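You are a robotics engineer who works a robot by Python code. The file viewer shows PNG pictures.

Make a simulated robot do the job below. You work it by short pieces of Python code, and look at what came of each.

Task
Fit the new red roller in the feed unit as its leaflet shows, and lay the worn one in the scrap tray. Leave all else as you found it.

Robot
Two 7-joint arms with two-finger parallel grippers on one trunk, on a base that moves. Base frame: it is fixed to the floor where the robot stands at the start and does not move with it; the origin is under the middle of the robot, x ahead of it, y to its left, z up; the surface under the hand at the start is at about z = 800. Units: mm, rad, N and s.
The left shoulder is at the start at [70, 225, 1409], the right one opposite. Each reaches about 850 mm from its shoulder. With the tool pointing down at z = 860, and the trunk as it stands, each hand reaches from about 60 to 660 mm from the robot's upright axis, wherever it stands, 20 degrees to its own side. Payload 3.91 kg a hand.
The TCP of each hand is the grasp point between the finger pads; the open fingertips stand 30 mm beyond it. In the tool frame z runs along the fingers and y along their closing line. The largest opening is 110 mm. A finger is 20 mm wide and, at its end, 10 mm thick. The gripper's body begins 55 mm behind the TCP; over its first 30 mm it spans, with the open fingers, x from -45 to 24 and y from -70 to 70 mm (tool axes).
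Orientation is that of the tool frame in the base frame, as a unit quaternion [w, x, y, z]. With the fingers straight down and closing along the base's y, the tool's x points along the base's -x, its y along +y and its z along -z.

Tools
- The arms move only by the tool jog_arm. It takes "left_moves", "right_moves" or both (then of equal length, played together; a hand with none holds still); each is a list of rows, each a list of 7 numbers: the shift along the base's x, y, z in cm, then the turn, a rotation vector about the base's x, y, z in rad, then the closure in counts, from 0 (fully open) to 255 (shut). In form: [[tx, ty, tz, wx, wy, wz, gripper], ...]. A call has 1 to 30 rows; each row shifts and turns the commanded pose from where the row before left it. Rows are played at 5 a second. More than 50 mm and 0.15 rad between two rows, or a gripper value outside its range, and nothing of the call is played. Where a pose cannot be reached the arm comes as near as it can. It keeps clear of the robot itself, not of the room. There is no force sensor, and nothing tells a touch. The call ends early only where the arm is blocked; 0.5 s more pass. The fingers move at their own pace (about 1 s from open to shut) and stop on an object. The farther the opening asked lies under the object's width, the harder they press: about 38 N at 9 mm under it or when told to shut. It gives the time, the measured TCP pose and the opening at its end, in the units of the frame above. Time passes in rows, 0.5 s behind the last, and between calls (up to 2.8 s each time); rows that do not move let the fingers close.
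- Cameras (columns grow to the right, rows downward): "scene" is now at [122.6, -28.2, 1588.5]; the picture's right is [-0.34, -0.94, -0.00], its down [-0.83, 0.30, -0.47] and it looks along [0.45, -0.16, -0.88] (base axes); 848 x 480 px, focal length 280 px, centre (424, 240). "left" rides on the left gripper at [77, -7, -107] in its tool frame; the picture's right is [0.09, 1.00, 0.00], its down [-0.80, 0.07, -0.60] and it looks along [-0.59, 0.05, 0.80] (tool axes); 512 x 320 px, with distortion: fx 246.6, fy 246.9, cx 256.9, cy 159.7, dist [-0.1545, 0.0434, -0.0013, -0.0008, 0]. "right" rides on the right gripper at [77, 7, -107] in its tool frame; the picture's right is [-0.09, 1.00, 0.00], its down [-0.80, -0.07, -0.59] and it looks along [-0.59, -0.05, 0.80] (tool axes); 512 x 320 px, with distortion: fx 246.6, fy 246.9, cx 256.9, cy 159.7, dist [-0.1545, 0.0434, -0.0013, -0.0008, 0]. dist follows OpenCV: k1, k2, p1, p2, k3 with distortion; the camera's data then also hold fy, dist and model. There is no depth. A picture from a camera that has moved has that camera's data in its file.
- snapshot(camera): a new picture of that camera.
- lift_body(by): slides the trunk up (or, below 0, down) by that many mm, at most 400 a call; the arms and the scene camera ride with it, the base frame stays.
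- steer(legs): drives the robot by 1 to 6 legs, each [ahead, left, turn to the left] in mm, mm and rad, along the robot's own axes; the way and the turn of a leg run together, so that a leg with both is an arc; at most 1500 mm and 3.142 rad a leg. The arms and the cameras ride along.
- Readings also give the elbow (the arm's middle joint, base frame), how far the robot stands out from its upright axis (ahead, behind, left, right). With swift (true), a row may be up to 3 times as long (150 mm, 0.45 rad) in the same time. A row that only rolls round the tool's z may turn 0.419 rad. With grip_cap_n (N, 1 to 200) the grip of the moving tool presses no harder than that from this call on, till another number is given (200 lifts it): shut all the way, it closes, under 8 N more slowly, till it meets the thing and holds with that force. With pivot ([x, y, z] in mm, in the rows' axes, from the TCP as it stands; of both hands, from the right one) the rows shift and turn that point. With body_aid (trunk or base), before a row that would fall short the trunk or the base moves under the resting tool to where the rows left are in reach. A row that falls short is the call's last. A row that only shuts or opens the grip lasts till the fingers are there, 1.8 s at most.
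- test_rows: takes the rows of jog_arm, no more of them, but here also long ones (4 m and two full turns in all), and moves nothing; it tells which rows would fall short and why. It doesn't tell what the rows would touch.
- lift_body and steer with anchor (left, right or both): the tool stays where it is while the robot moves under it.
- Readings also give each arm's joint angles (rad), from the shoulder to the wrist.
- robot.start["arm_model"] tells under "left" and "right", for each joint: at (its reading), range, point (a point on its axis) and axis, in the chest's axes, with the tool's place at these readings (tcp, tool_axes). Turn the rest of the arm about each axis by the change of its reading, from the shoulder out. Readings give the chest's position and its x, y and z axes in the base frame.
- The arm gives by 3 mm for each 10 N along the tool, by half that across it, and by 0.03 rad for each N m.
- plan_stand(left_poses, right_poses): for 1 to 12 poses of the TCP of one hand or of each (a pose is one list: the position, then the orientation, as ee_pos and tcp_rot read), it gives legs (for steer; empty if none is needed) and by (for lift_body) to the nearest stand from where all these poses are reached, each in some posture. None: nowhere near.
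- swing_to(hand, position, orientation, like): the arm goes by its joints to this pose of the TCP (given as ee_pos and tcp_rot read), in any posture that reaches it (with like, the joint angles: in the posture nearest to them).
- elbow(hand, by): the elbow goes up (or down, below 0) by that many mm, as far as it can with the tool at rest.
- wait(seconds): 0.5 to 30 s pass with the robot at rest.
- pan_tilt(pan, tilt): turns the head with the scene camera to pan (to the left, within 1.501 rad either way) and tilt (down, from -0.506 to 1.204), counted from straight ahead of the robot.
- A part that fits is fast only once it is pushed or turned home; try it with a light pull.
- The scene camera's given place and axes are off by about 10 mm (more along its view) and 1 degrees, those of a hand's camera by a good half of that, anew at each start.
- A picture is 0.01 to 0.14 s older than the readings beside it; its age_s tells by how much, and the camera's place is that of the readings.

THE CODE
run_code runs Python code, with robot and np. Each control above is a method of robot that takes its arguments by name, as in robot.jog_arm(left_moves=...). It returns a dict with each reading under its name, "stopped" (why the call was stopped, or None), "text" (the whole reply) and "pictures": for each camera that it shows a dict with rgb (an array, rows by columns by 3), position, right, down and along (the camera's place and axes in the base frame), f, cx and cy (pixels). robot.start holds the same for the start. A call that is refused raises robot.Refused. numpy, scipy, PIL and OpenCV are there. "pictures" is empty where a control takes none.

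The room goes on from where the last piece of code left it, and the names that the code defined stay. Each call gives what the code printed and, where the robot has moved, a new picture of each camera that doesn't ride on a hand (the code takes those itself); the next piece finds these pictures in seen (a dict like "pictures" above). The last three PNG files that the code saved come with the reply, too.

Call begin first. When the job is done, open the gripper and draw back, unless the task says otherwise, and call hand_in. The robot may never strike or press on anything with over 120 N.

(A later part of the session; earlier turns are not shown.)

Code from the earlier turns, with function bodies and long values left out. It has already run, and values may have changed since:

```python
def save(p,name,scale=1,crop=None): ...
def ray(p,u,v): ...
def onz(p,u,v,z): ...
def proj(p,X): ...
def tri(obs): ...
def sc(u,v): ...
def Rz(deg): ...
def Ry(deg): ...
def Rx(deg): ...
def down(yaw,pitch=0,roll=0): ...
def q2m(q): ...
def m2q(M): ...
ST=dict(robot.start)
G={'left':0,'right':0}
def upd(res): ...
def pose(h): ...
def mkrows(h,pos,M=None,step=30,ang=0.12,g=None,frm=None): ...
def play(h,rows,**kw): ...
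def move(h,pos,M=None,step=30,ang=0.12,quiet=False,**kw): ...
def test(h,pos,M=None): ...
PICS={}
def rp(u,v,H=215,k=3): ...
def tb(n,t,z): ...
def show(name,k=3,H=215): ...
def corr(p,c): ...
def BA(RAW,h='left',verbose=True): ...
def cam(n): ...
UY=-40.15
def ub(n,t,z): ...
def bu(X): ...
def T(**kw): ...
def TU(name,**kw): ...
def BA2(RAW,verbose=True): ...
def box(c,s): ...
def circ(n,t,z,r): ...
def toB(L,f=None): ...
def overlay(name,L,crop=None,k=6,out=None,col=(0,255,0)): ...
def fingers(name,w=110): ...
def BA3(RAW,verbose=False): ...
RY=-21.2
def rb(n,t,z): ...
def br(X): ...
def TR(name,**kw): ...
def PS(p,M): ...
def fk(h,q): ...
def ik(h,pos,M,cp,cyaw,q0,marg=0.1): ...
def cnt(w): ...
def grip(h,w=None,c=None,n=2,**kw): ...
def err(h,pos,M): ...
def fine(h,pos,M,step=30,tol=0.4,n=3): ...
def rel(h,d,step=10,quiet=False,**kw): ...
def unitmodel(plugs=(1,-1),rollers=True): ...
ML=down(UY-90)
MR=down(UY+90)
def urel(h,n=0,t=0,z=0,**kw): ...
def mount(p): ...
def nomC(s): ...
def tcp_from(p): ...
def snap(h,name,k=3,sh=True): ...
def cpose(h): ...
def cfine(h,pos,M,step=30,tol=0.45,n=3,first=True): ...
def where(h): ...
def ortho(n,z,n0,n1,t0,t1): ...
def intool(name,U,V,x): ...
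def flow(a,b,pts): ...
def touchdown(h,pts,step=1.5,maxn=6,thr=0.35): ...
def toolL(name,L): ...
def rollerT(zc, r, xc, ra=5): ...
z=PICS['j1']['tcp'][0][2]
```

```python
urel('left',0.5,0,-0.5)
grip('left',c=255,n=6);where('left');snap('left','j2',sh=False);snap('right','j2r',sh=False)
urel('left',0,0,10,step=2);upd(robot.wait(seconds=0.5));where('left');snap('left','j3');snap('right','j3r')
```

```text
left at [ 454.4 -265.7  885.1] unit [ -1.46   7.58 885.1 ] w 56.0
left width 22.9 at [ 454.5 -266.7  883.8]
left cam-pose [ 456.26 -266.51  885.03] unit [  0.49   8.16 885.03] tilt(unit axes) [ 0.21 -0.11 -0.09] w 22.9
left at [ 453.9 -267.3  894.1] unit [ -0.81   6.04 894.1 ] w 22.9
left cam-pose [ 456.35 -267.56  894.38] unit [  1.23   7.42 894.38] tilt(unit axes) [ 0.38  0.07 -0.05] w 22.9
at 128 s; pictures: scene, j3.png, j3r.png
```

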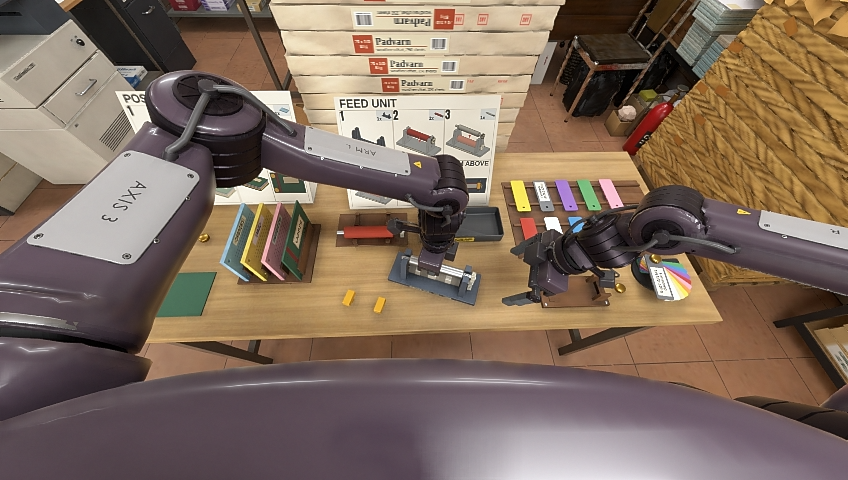

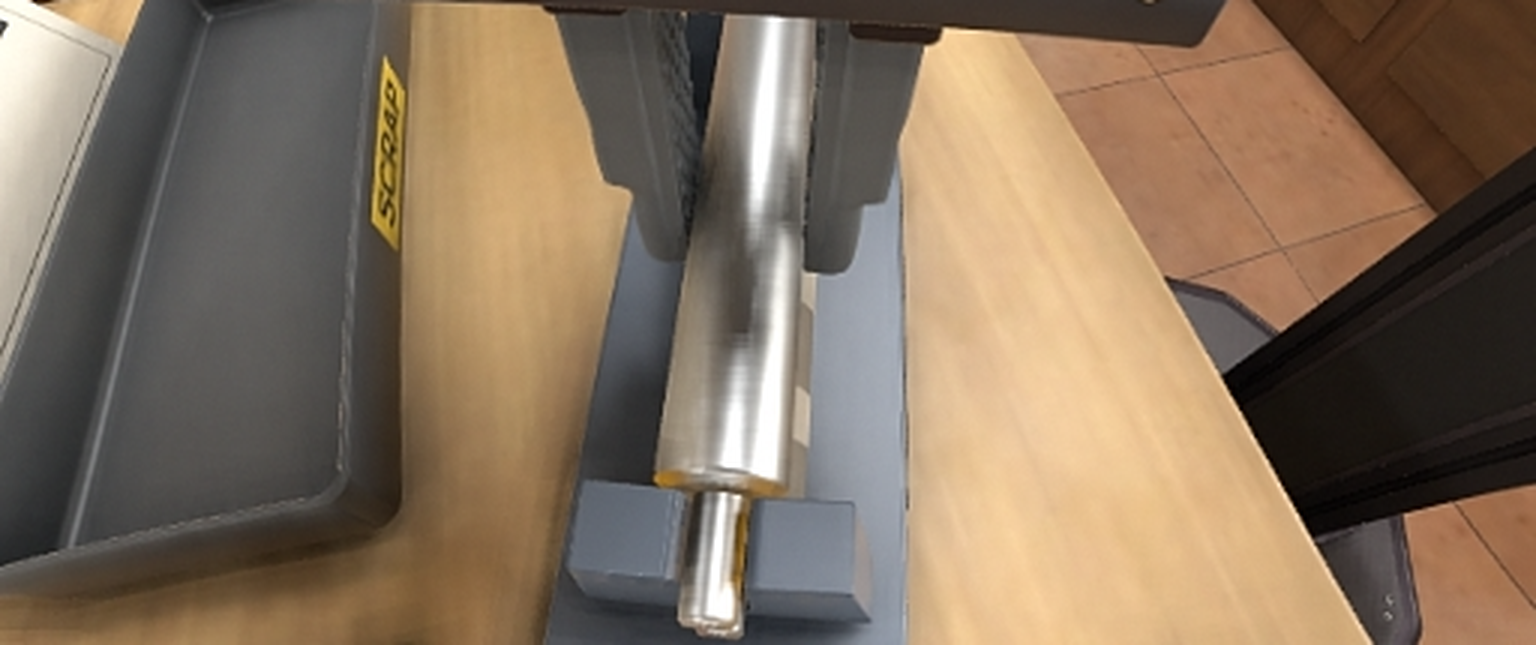

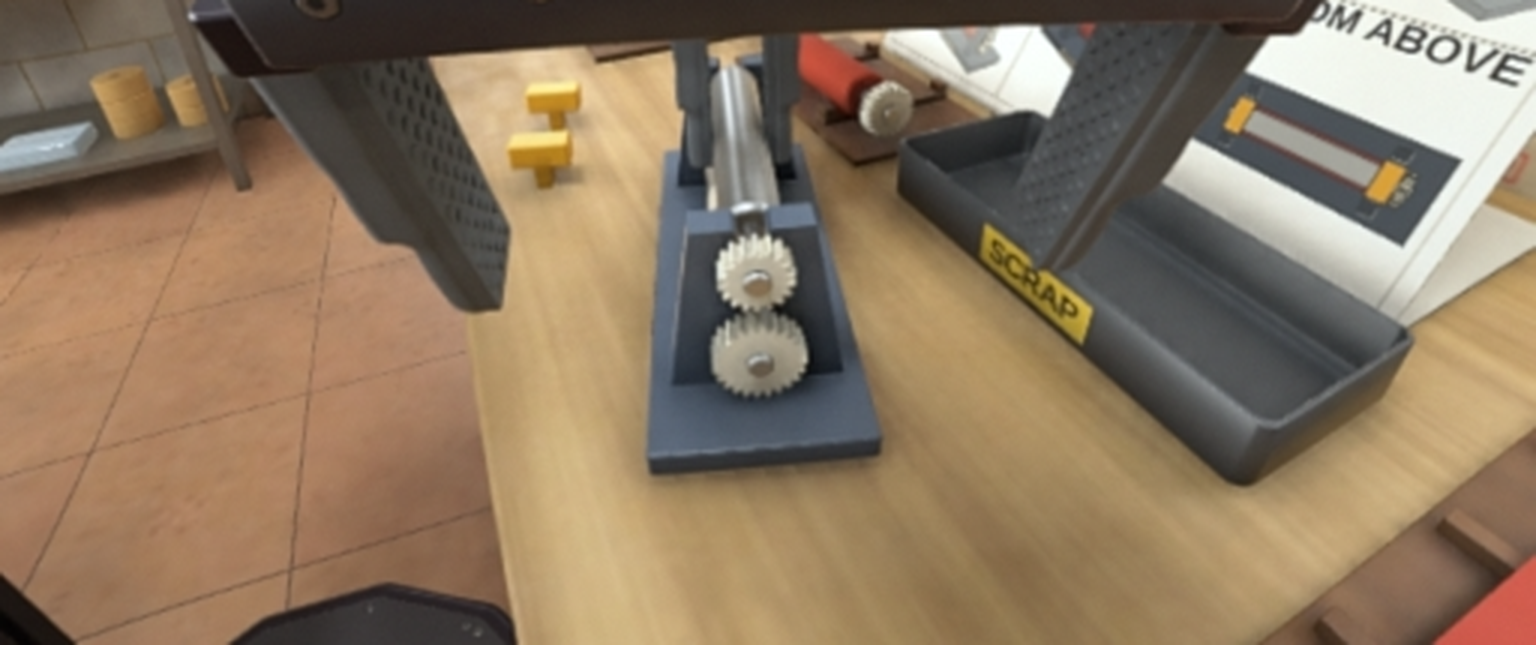

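```python
urel('left',0,0,19,step=3);upd(robot.wait(seconds=0.5));where('left');snap('left','j4');snap('right','j4r')
urel('left',0,0,45,step=12)
MLR=down(RY-90)
test('left',rb(27.6,8,960),MLR)
move('left',rb(27.6,8,950),MLR,step=25)
cfine('left',rb(27.6,8,885),MLR,step=20,tol=0.9,n=2)
upd(robot.wait(seconds=0.5));snap('left','k0')
```

```text
left at [ 455.4 -266.   914. ] unit [ -0.5   8.  914. ] w 22.9
left cam-pose [ 456.99 -267.28  913.67] unit [  1.54   8.04 913.67] tilt(unit axes) [ 0.34 -0.17 -0.1 ] w 22.9
left at [ 455.2 -267.2  957.9] unit [  0.12   6.95 957.9 ] w 22.9
every row is in reach
left at [ 687.2 -171.4  951.2] err [1.4  1.22 1.2 ] rot err deg [-0.35 -0.1   0.26] w 22.9
left cam-pose unit [114.43 227.28 885.99] err [-1.17  0.13  0.99] rot [-0.32 -0.07 -0.38] w 22.9 it 2
at 136 s; pictures: scene, j4.png, j4r.png, k0.png
```

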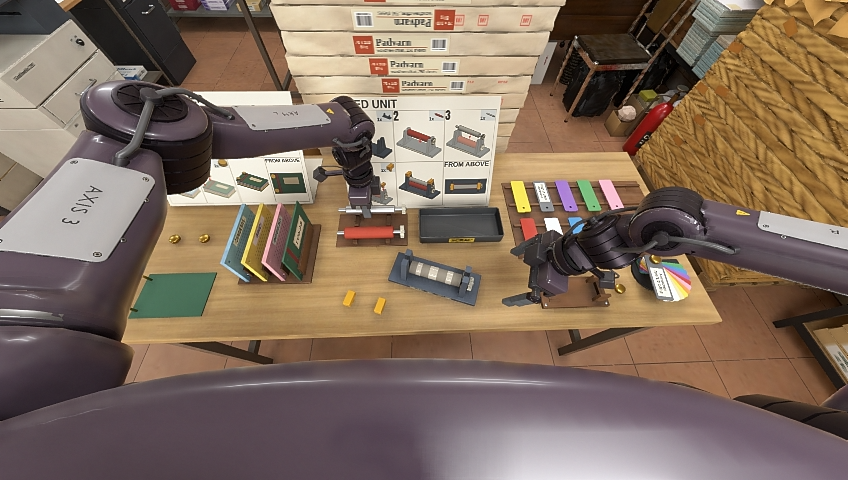

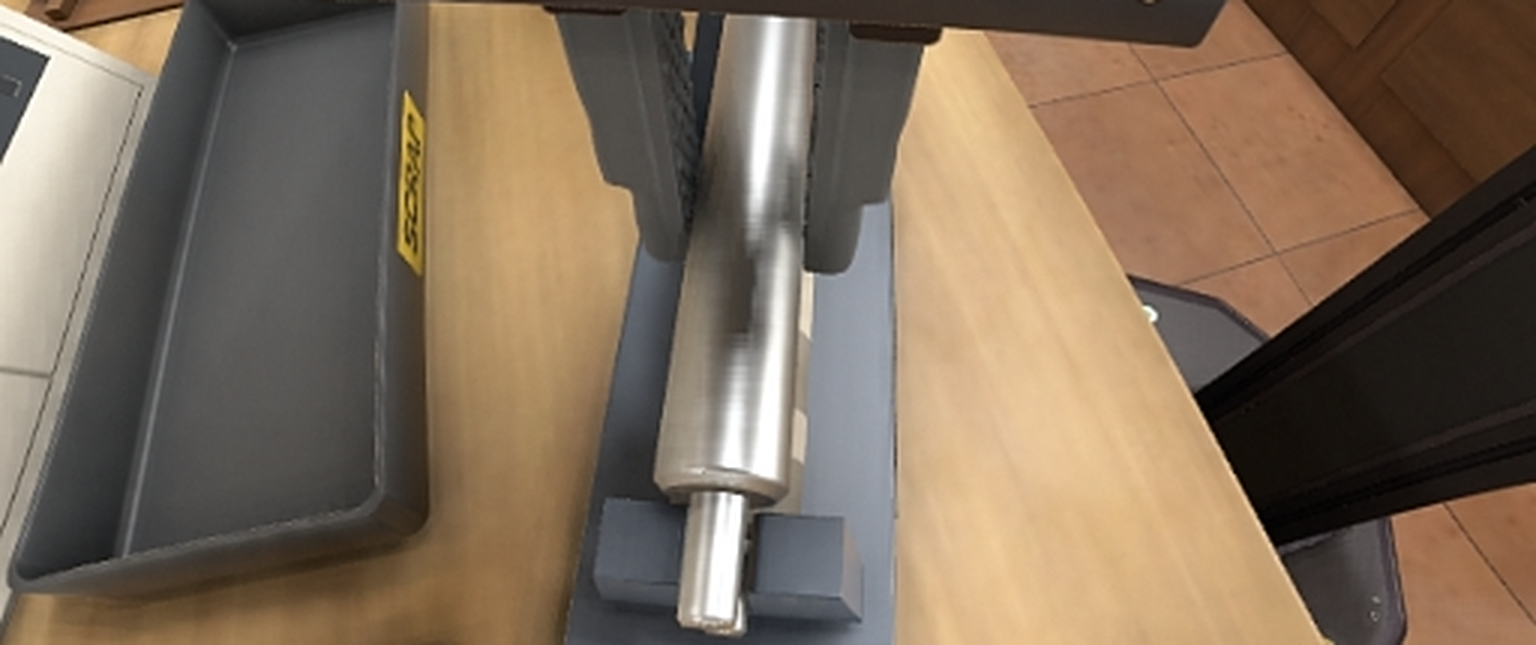

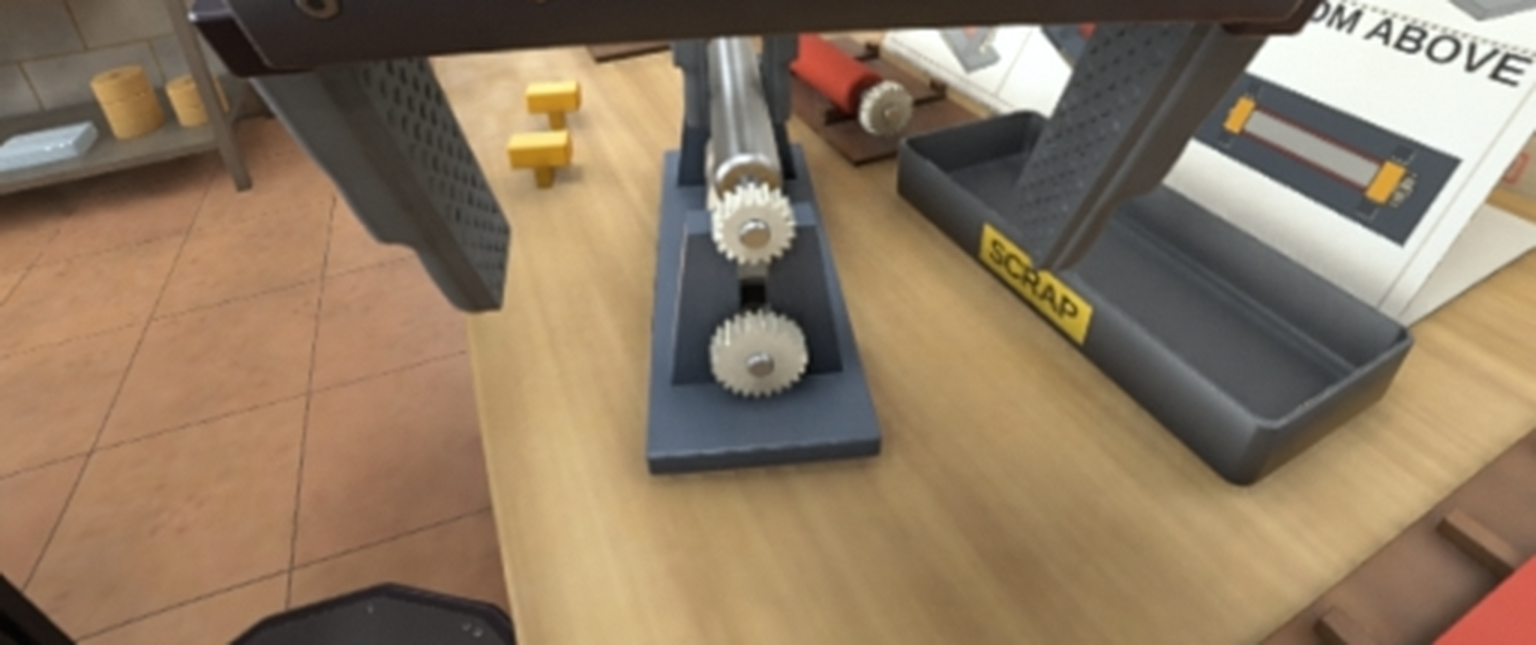

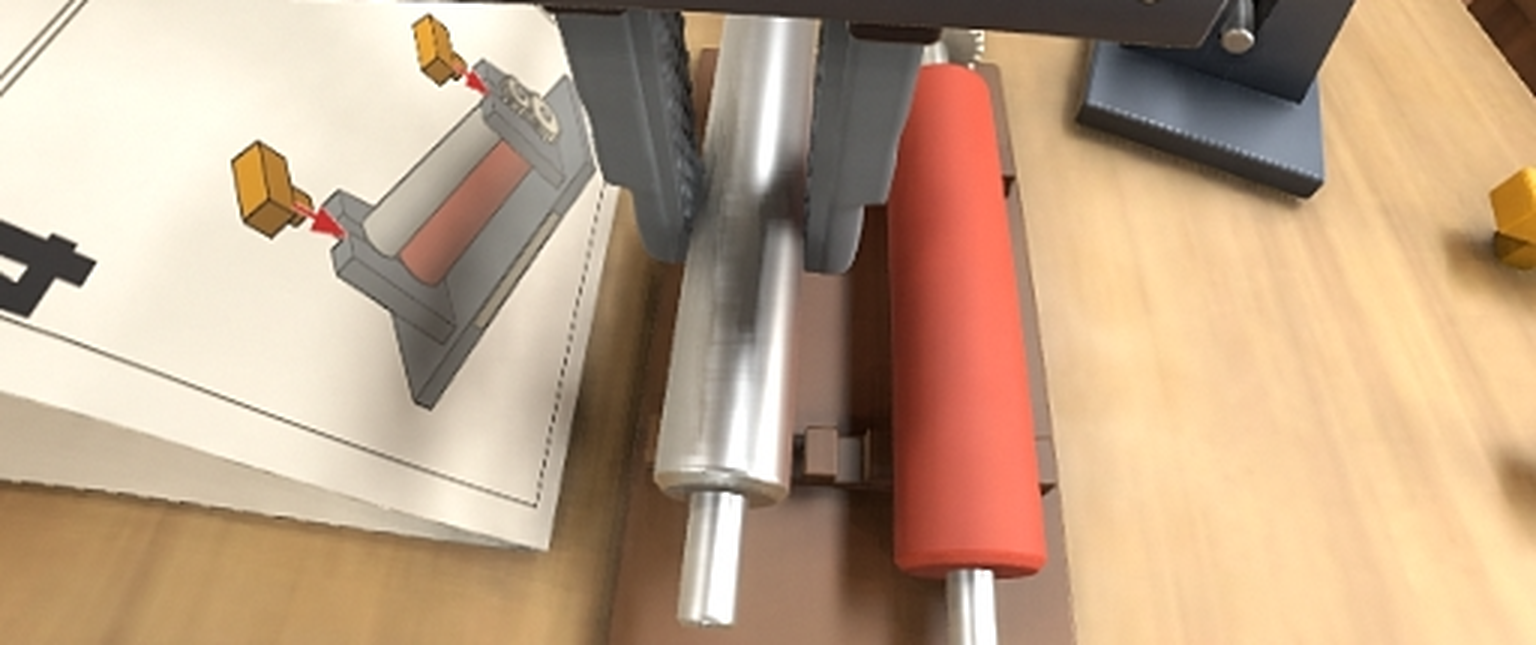

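```python
def rrel(h,n=0,t=0,z=0,**kw): return rel(h,Rz(RY)@np.array([n,t,z],float),**kw)
rrel('left',0.5,0,-29,step=8);upd(robot.wait(seconds=0.5));snap('left','k1',sh=False)
print(br(PICS['k1']['tcp'][0]),br(pose('left')[0]))
L=[]
for n in (8.8,46.5):
    for t in(-45,45): L+=box((n,t,812),(8,12,10))
p0=PICS['k1']['tcp'][0]
drop=[l+[0,0,-11] for l in toolL('k1',rollerT(20,12,-8))]
overlay('k1',toB(L,rb)+drop,(480,0,1120,645),out='o1.png')
```

```text
left at [ 684.1 -171.2  855.9] unit [113.18 227.92 855.9 ] w 22.9
[ 27.22   9.07 857.31] [ 25.63   8.65 856.  ]
at 138 s; pictures: scene, o1.png
```

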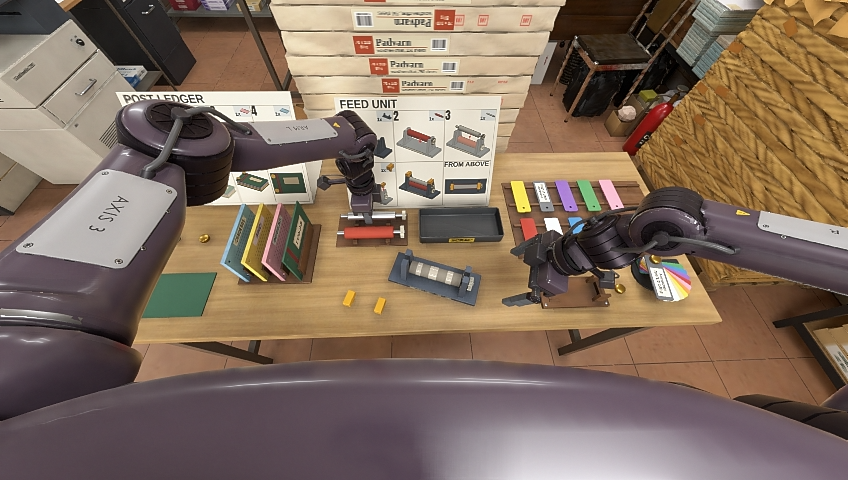

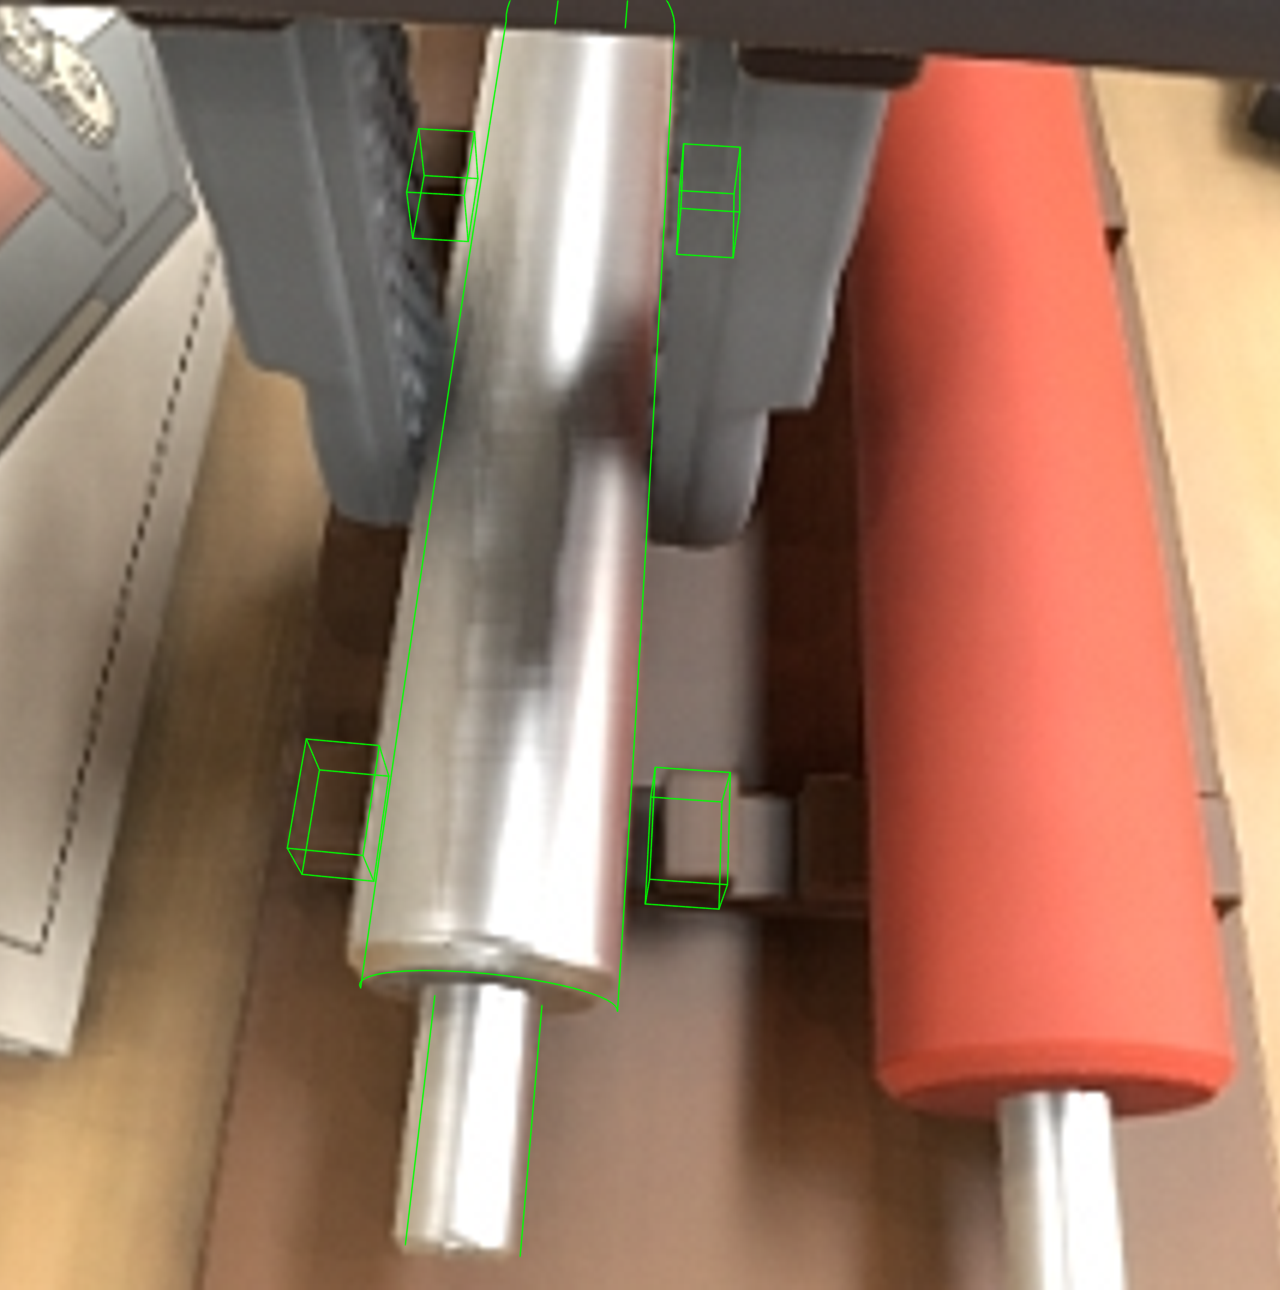

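```python
rrel('left',-0.3,0,-7,step=3);upd(robot.wait(seconds=0.5));snap('left','k2')
```

```text
left at [ 683.1 -173.6  850.4] unit [113.97 225.44 850.4 ] w 22.9
at 140 s; pictures: scene, k2.png
```

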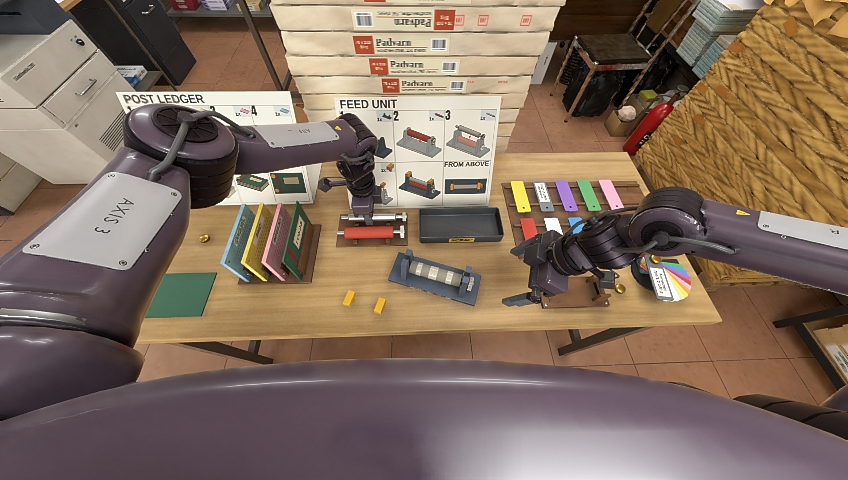

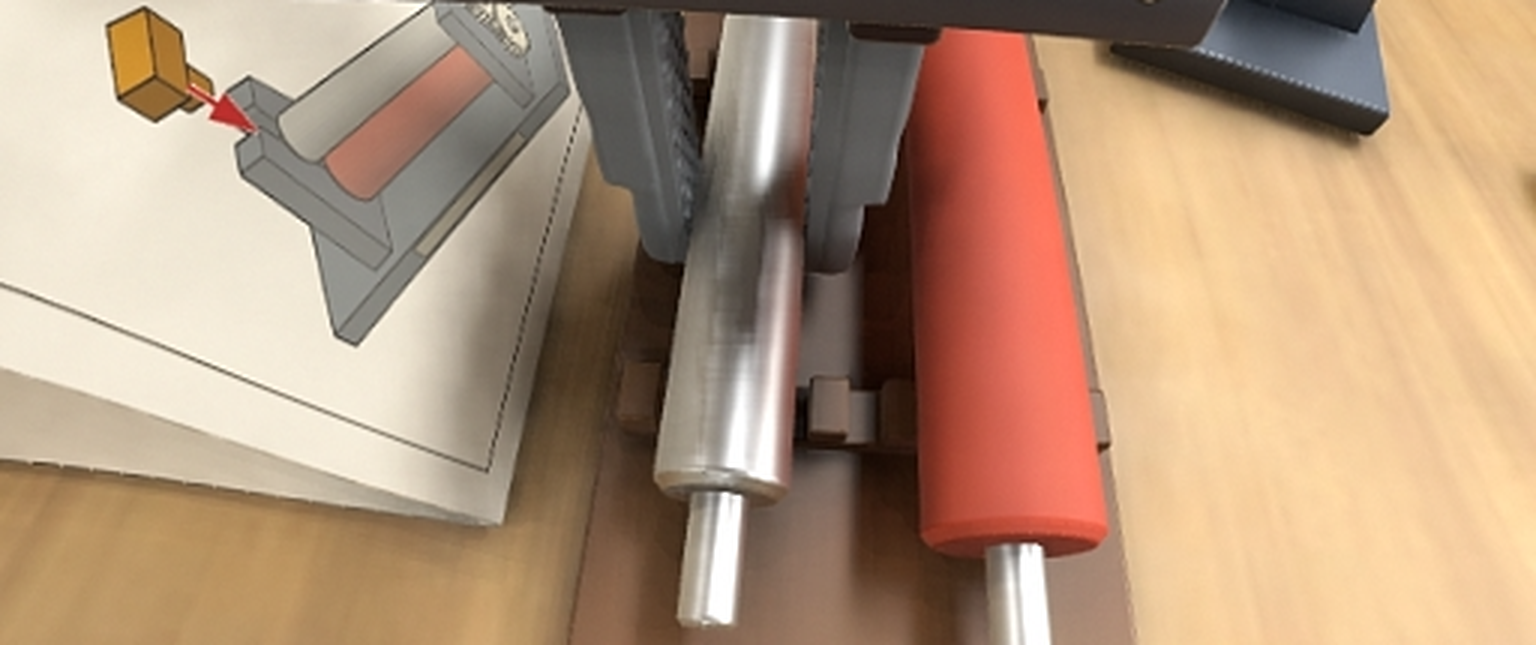

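```python
print(touchdown('left',[(150,60),(240,120),(250,165),(345,335),(1368,128)],step=1.5,maxn=7,thr=0.5))
snap('left','k3')
```

```text
849.7 849.3 [-4.32 -8.08 -3.06 -6.86 -3.07 -6.26 -1.97 -3.89  5.29 -4.07] 6.93
847.0 845.9 [-9.24 -8.79 -7.87 -7.56 -7.77 -6.9  -6.41 -4.83  2.7  -4.27] 9.43
846.9 845.1 [-3.58 -6.23 -3.26 -5.5  -3.2  -5.11 -2.7  -3.59  2.59 -2.72] 5.57
844.3 844.9 [-2.    1.19 -1.43  1.08 -1.4   0.85 -0.77  0.7   0.36 -2.16] 1.8
True
at 144 s; pictures: scene, k3.png
```

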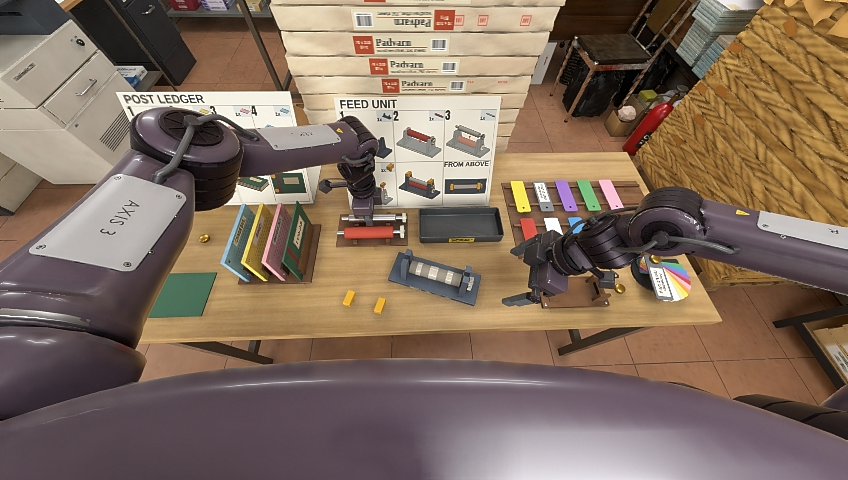

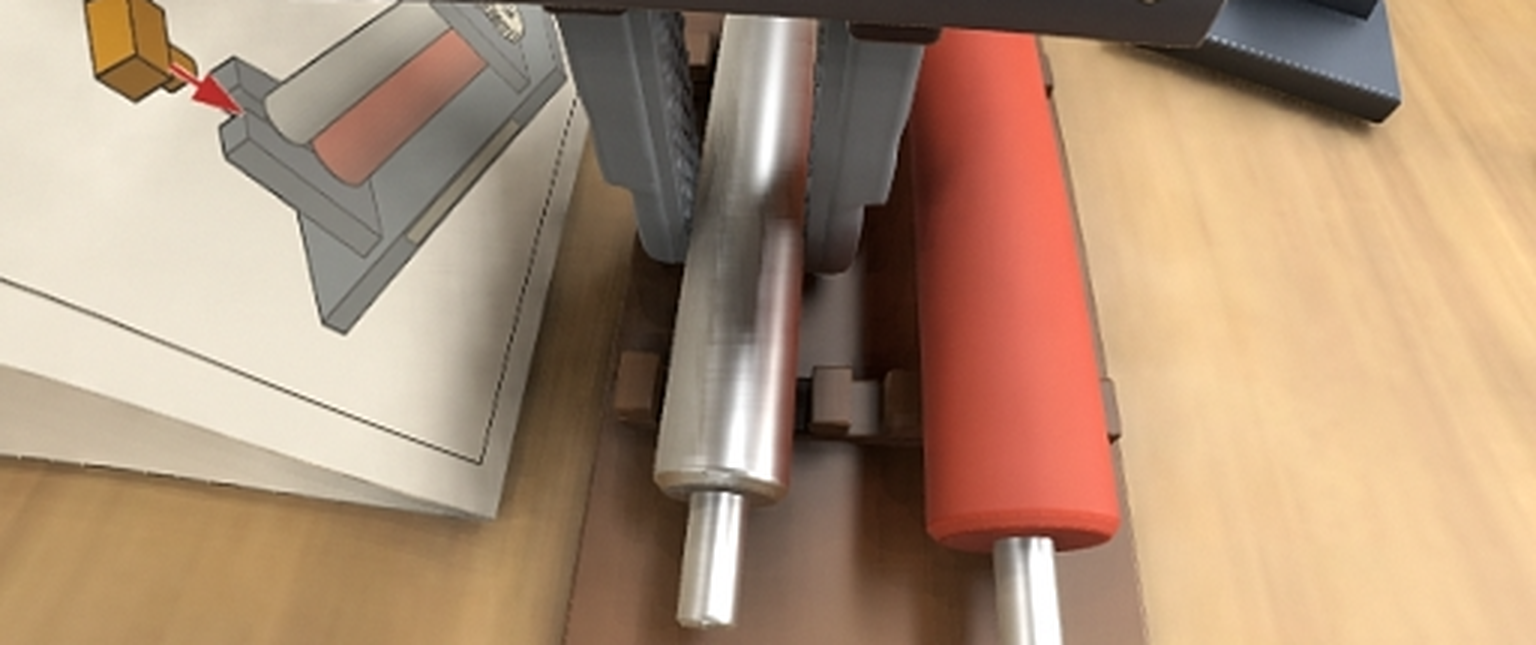

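```python
rel('left',[0,0,0.5]);PST=cpose('left');print(br(PST[0]))
grip('left',w=28,n=4);grip('left',w=36,n=3);snap('left','k4',sh=False)
rel('left',[0,0,40],step=10);upd(robot.wait(seconds=0.5));snap('left','k5')
rel('left',[0,0,70],step=25)
G['left']=cnt(60)
move('left',ub(0,8,955),ML,step=25)
cfine('left',ub(0.5,8,905),ML,step=15,tol=0.9,n=2)
upd(robot.wait(seconds=0.5));snap('left','l0');snap('right','l0r')
```

```text
left at [ 684.  -171.5  844.7] unit [113.3  227.63 844.7 ] w 22.9
[ 25.99   7.73 844.24]
left width 28.2 at [ 683.1 -172.7  844.9]
left width 36.3 at [ 682.9 -172.5  845. ]
left at [ 683.1 -171.9  884. ] unit [112.87 226.74 884.  ] w 36.3
left at [ 684.  -173.5  955.3] unit [114.59 226.1  955.3 ] w 36.3
left at [ 455.6 -265.3  954.3] err [-0.18  1.02 -0.7 ] rot err deg [ 0.14 -0.31  0.2 ] w 60.2
left cam-pose unit [  0.2    7.42 905.84] err [-0.6  -0.25  0.84] rot [-0.13  0.12 -0.24] w 60.2 it 2
at 155 s; pictures: scene, k5.png, l0.png, l0r.png
```

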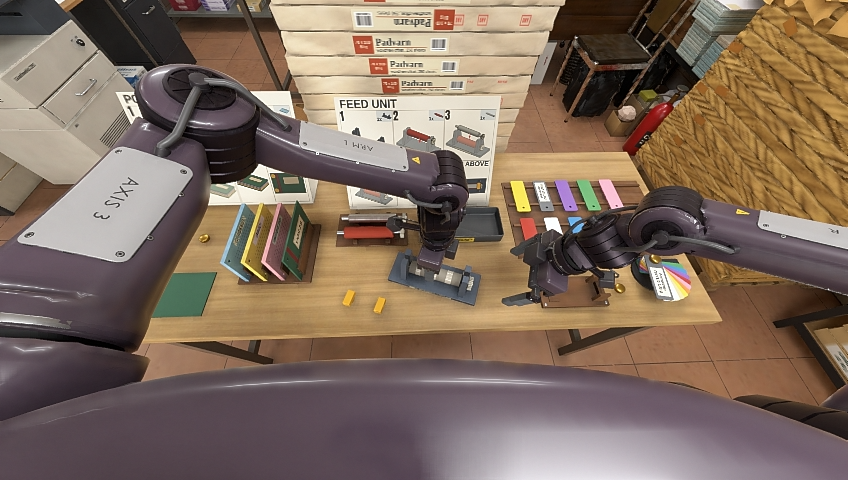

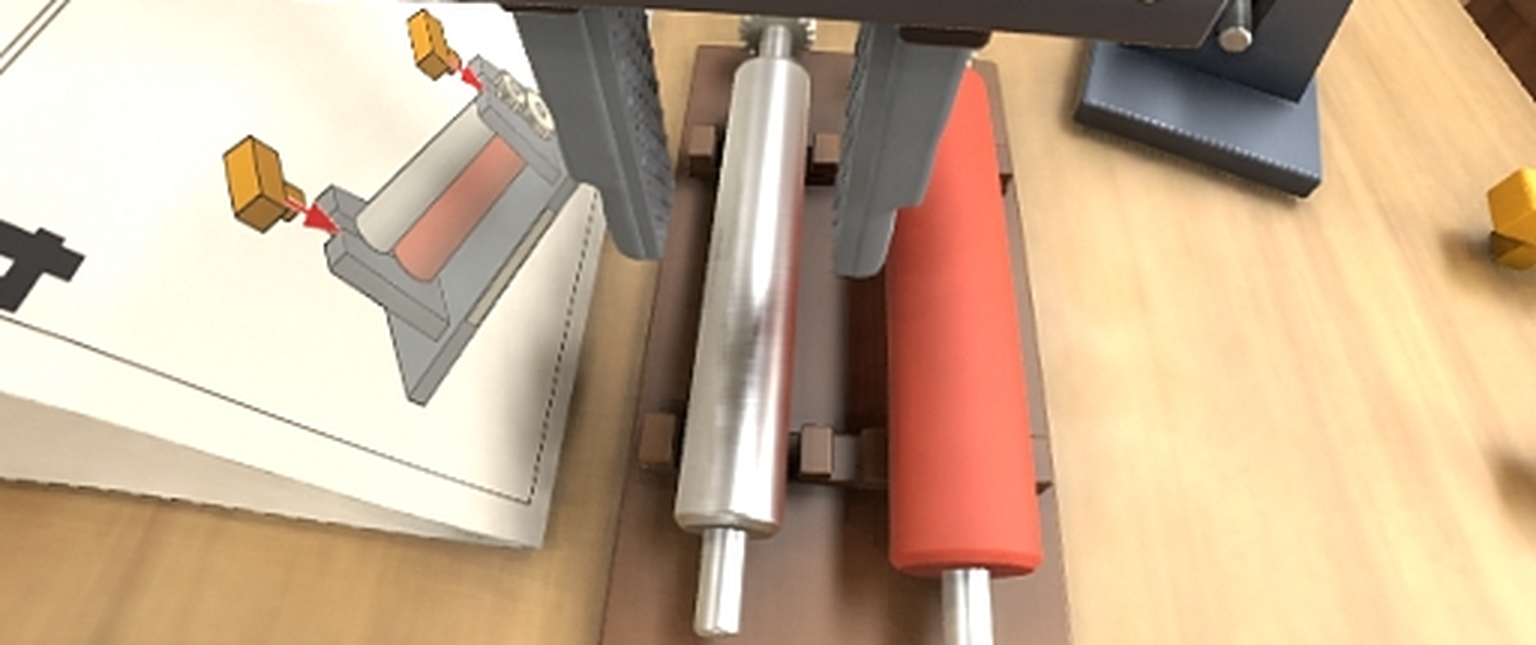

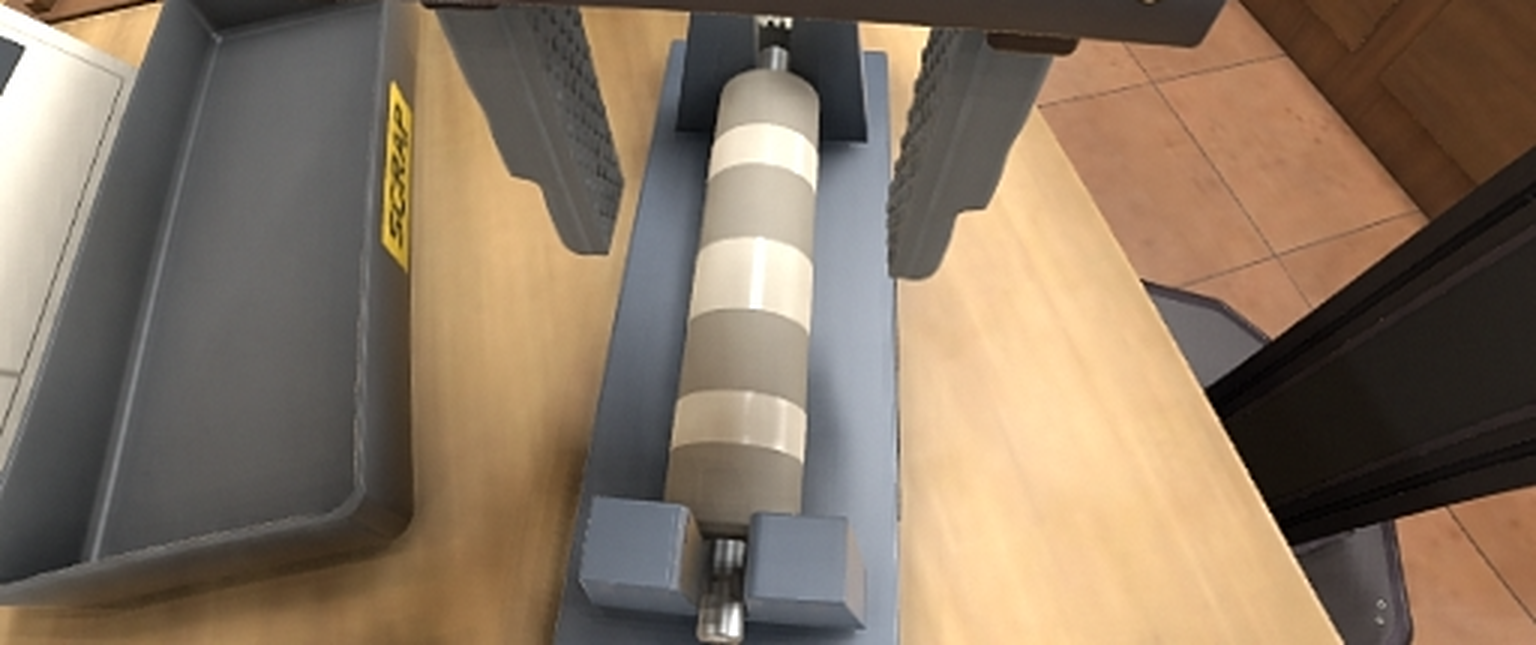

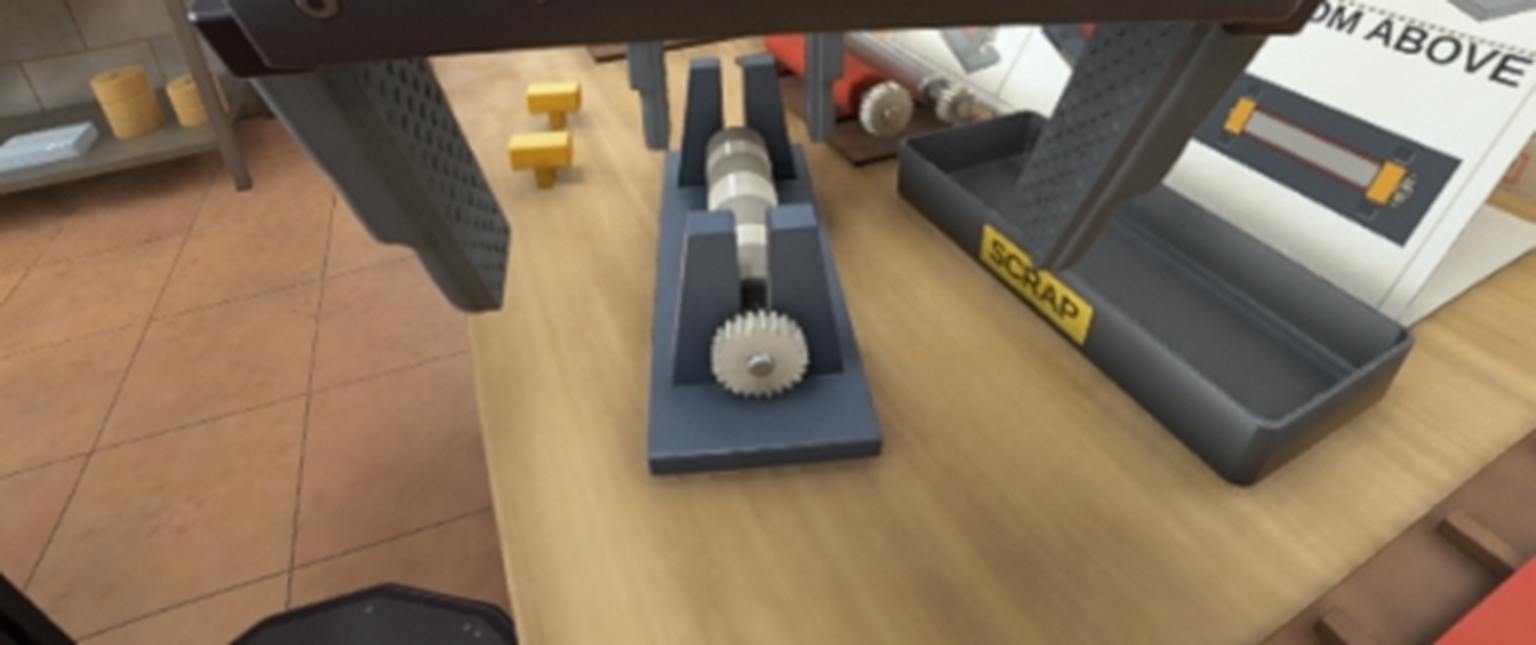

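```python
TC=np.array([568,-402,0.]);TT=TC+Rz(RY)@np.array([0,13.75,0])
rows=mkrows('left',ub(0.5,8,960),ML,50,.15)+mkrows('left',TT+[0,0,960],MLR,50,.15,frm=(ub(0.5,8,960),ML))+mkrows('left',TT+[0,0,835],MLR,50,.15,frm=(TT+[0,0,960],MLR))
print(robot.test_rows(left_moves=rows)['text'])
print(ik('left',TT+[0,0,838],MLR,np.array(ST['chest position']),-22.9,np.array(ST['left_joint angles'])))
urel('left',0.3,0.3,-48,step=10);upd(robot.wait(seconds=0.5));where('left');snap('left','l1',sh=False)
z=PICS['l1']['tcp'][0][2]
overlay('l1',toolL('l1',rollerT(z-838,16,-8)),(480,0,1020,645),out='o1.png')
snap('right','l1r')
```

```text
left hand would fall short: row 6, 7, 8, 9 (row 6: the arm would meet the robot's body; short by 22.0 mm and 0.052 rad; no clear posture reaches the last pose from here; it does with the base 100.0 mm ahead and 0.0 to the left; it does with the tool turned by [-0.192, -0.489, 0.0] rad about the base axes; with body_aid the robot looks for a place from which the rows are in reach)
(array([ 0.82, -0.3 , -0.57,  0.52, -0.72, -1.22, -0.24]), np.float64(27.575381625876823))
left at [ 454.8 -268.3  857.1] unit [  0.53   5.85 857.1 ] w 60.2
left cam-pose [ 455.27 -268.22  858.19] unit [  0.83   6.22 858.19] tilt(unit axes) [-0.14  0.03 -0.24] w 60.2
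at 157 s; pictures: scene, o1.png, l1r.png
```

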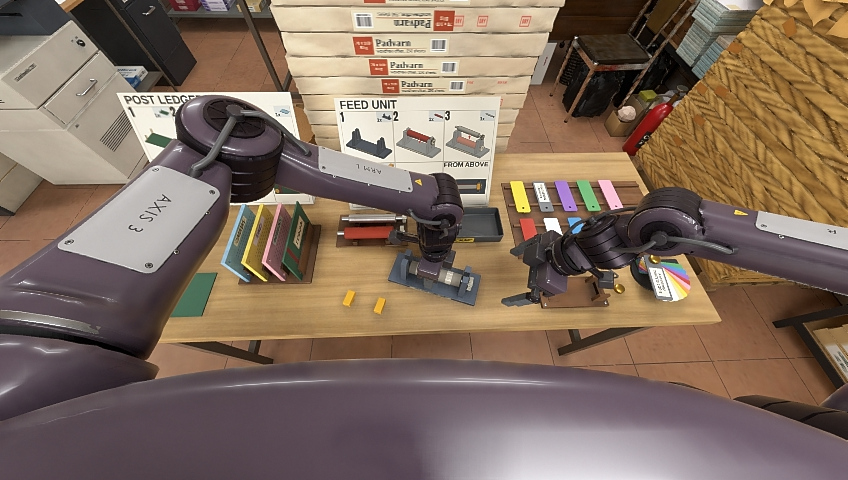

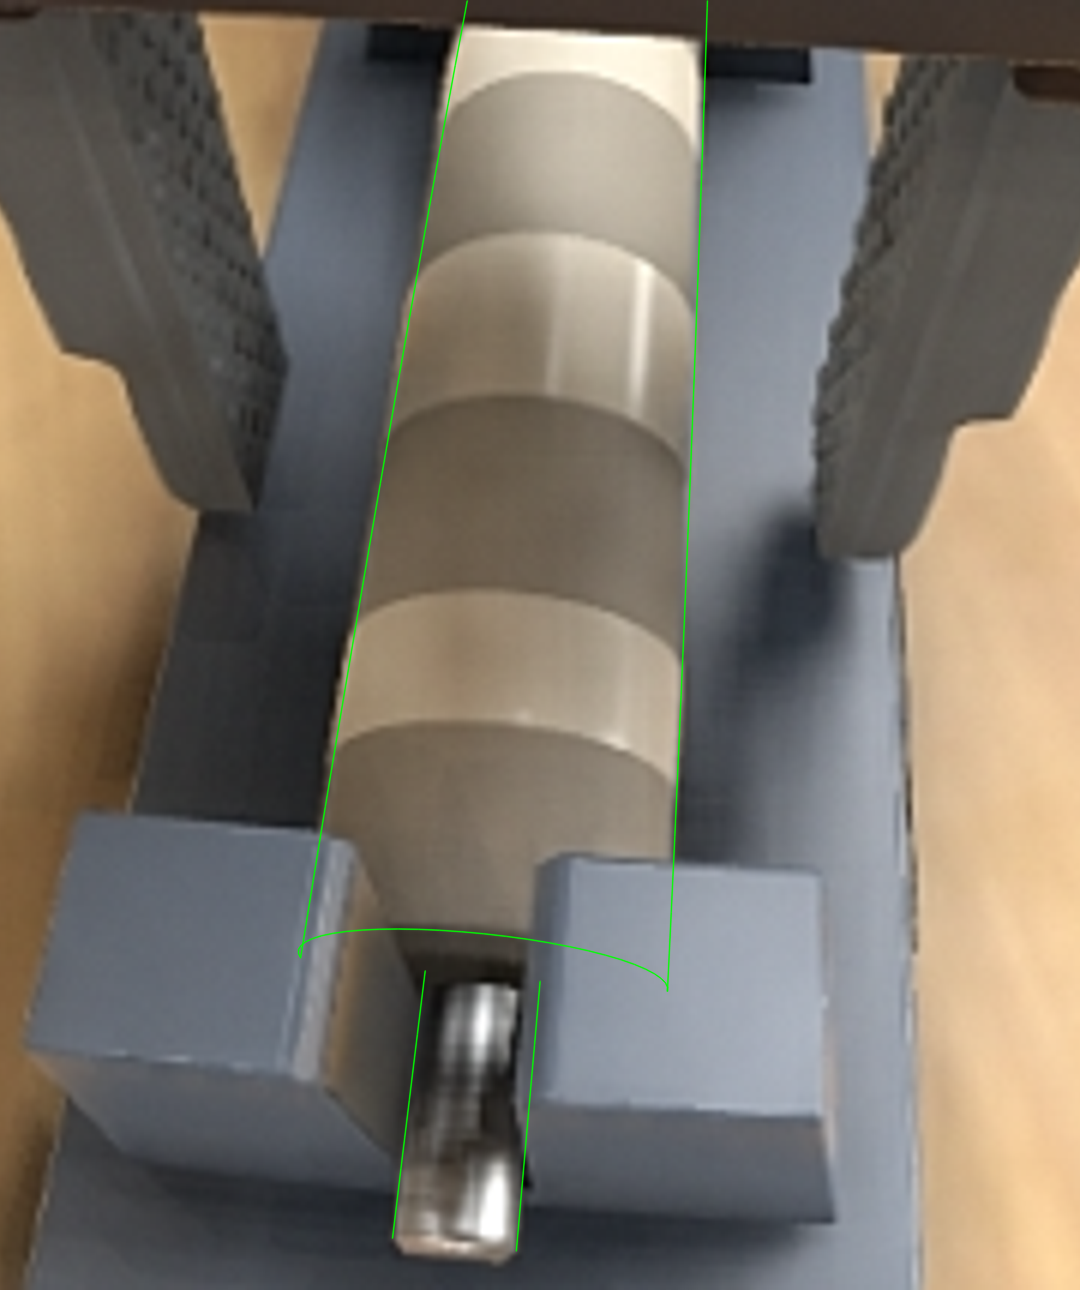

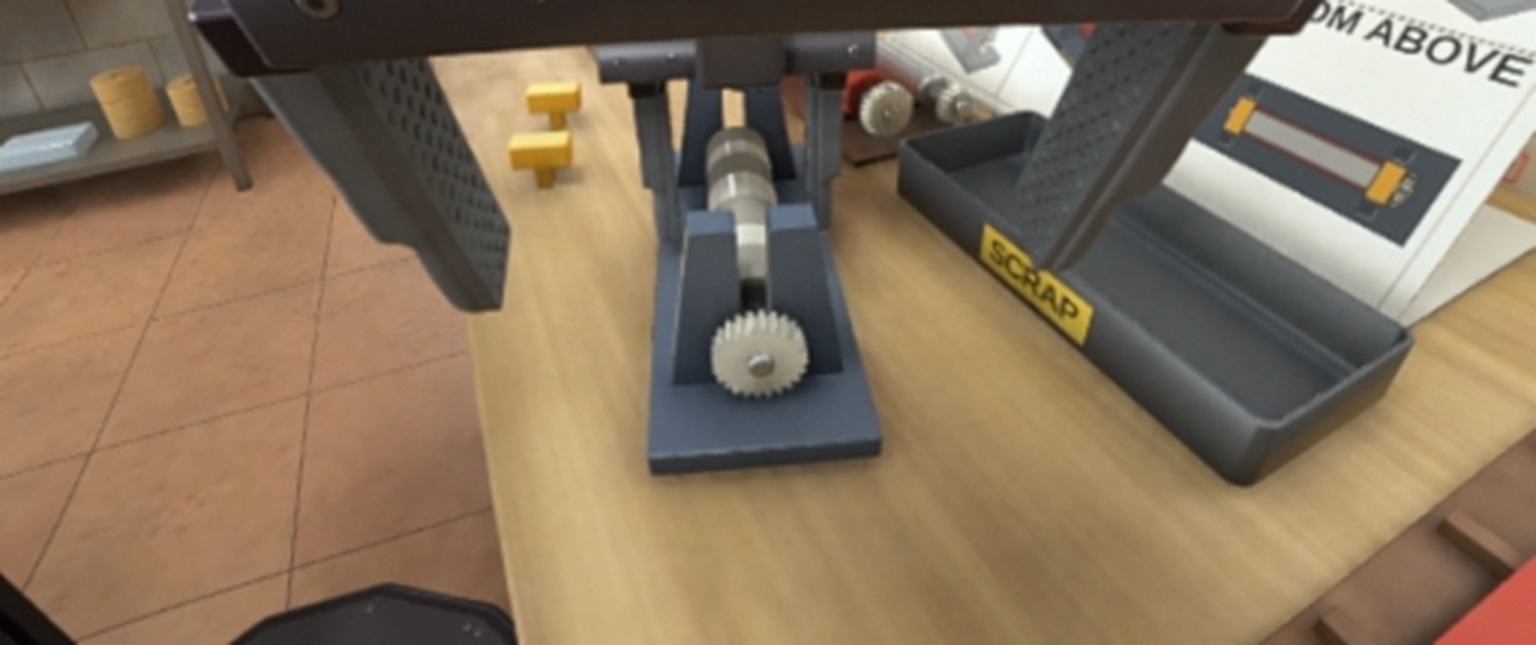

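```python
urel('left',0,0,30,step=10);upd(robot.wait(seconds=0.5));snap('left','l2',sh=False)
urel('left',0,0,80,step=25)
move('left',ub(0,175,975),down(UY-90,20))
G['right']=cnt(60)
TTR=TC+Rz(RY)@np.array([0,-2,0]);MRR=down(RY+90)
rows=mkrows('right',ub(0.5,-8,960),MR,50,.15)+mkrows('right',TTR+[0,0,960],MRR,50,.15,frm=(ub(0.5,-8,960),MR))+mkrows('right',TTR+[0,0,835],MRR,50,.15,frm=(TTR+[0,0,960],MRR))
print(robot.test_rows(right_moves=rows)['text'])
move('right',ub(0.5,-8,965),MR)
cfine('right',ub(0.5,-8,905),MR,step=15,tol=0.9,n=2)
upd(robot.wait(seconds=0.5));snap('right','m0');snap('left','m0l')
```

```text
left at [ 454.7 -267.   887.4] unit [ -0.39   6.78 887.4 ] w 60.2
left at [ 454.1 -267.2  965.7] unit [ -0.72   6.24 965.7 ] w 60.2
left at [ 563.6 -138.4  976.1] err [0.14 0.27 1.1 ] rot err deg [ 0.22 -0.25 -0.3 ] w 60.2
every row is in reach
right at [ 445.9 -279.2  963.8] err [ 0.05 -0.33 -1.2 ] rot err deg [-0.31 -0.14  0.05] w 59.8
right cam-pose unit [  0.12  -7.68 905.69] err [-0.08  0.49  0.69] rot [ 0.18 -0.23  0.  ] w 59.8 it 2
at 167 s; pictures: scene, m0.png, m0l.png
```

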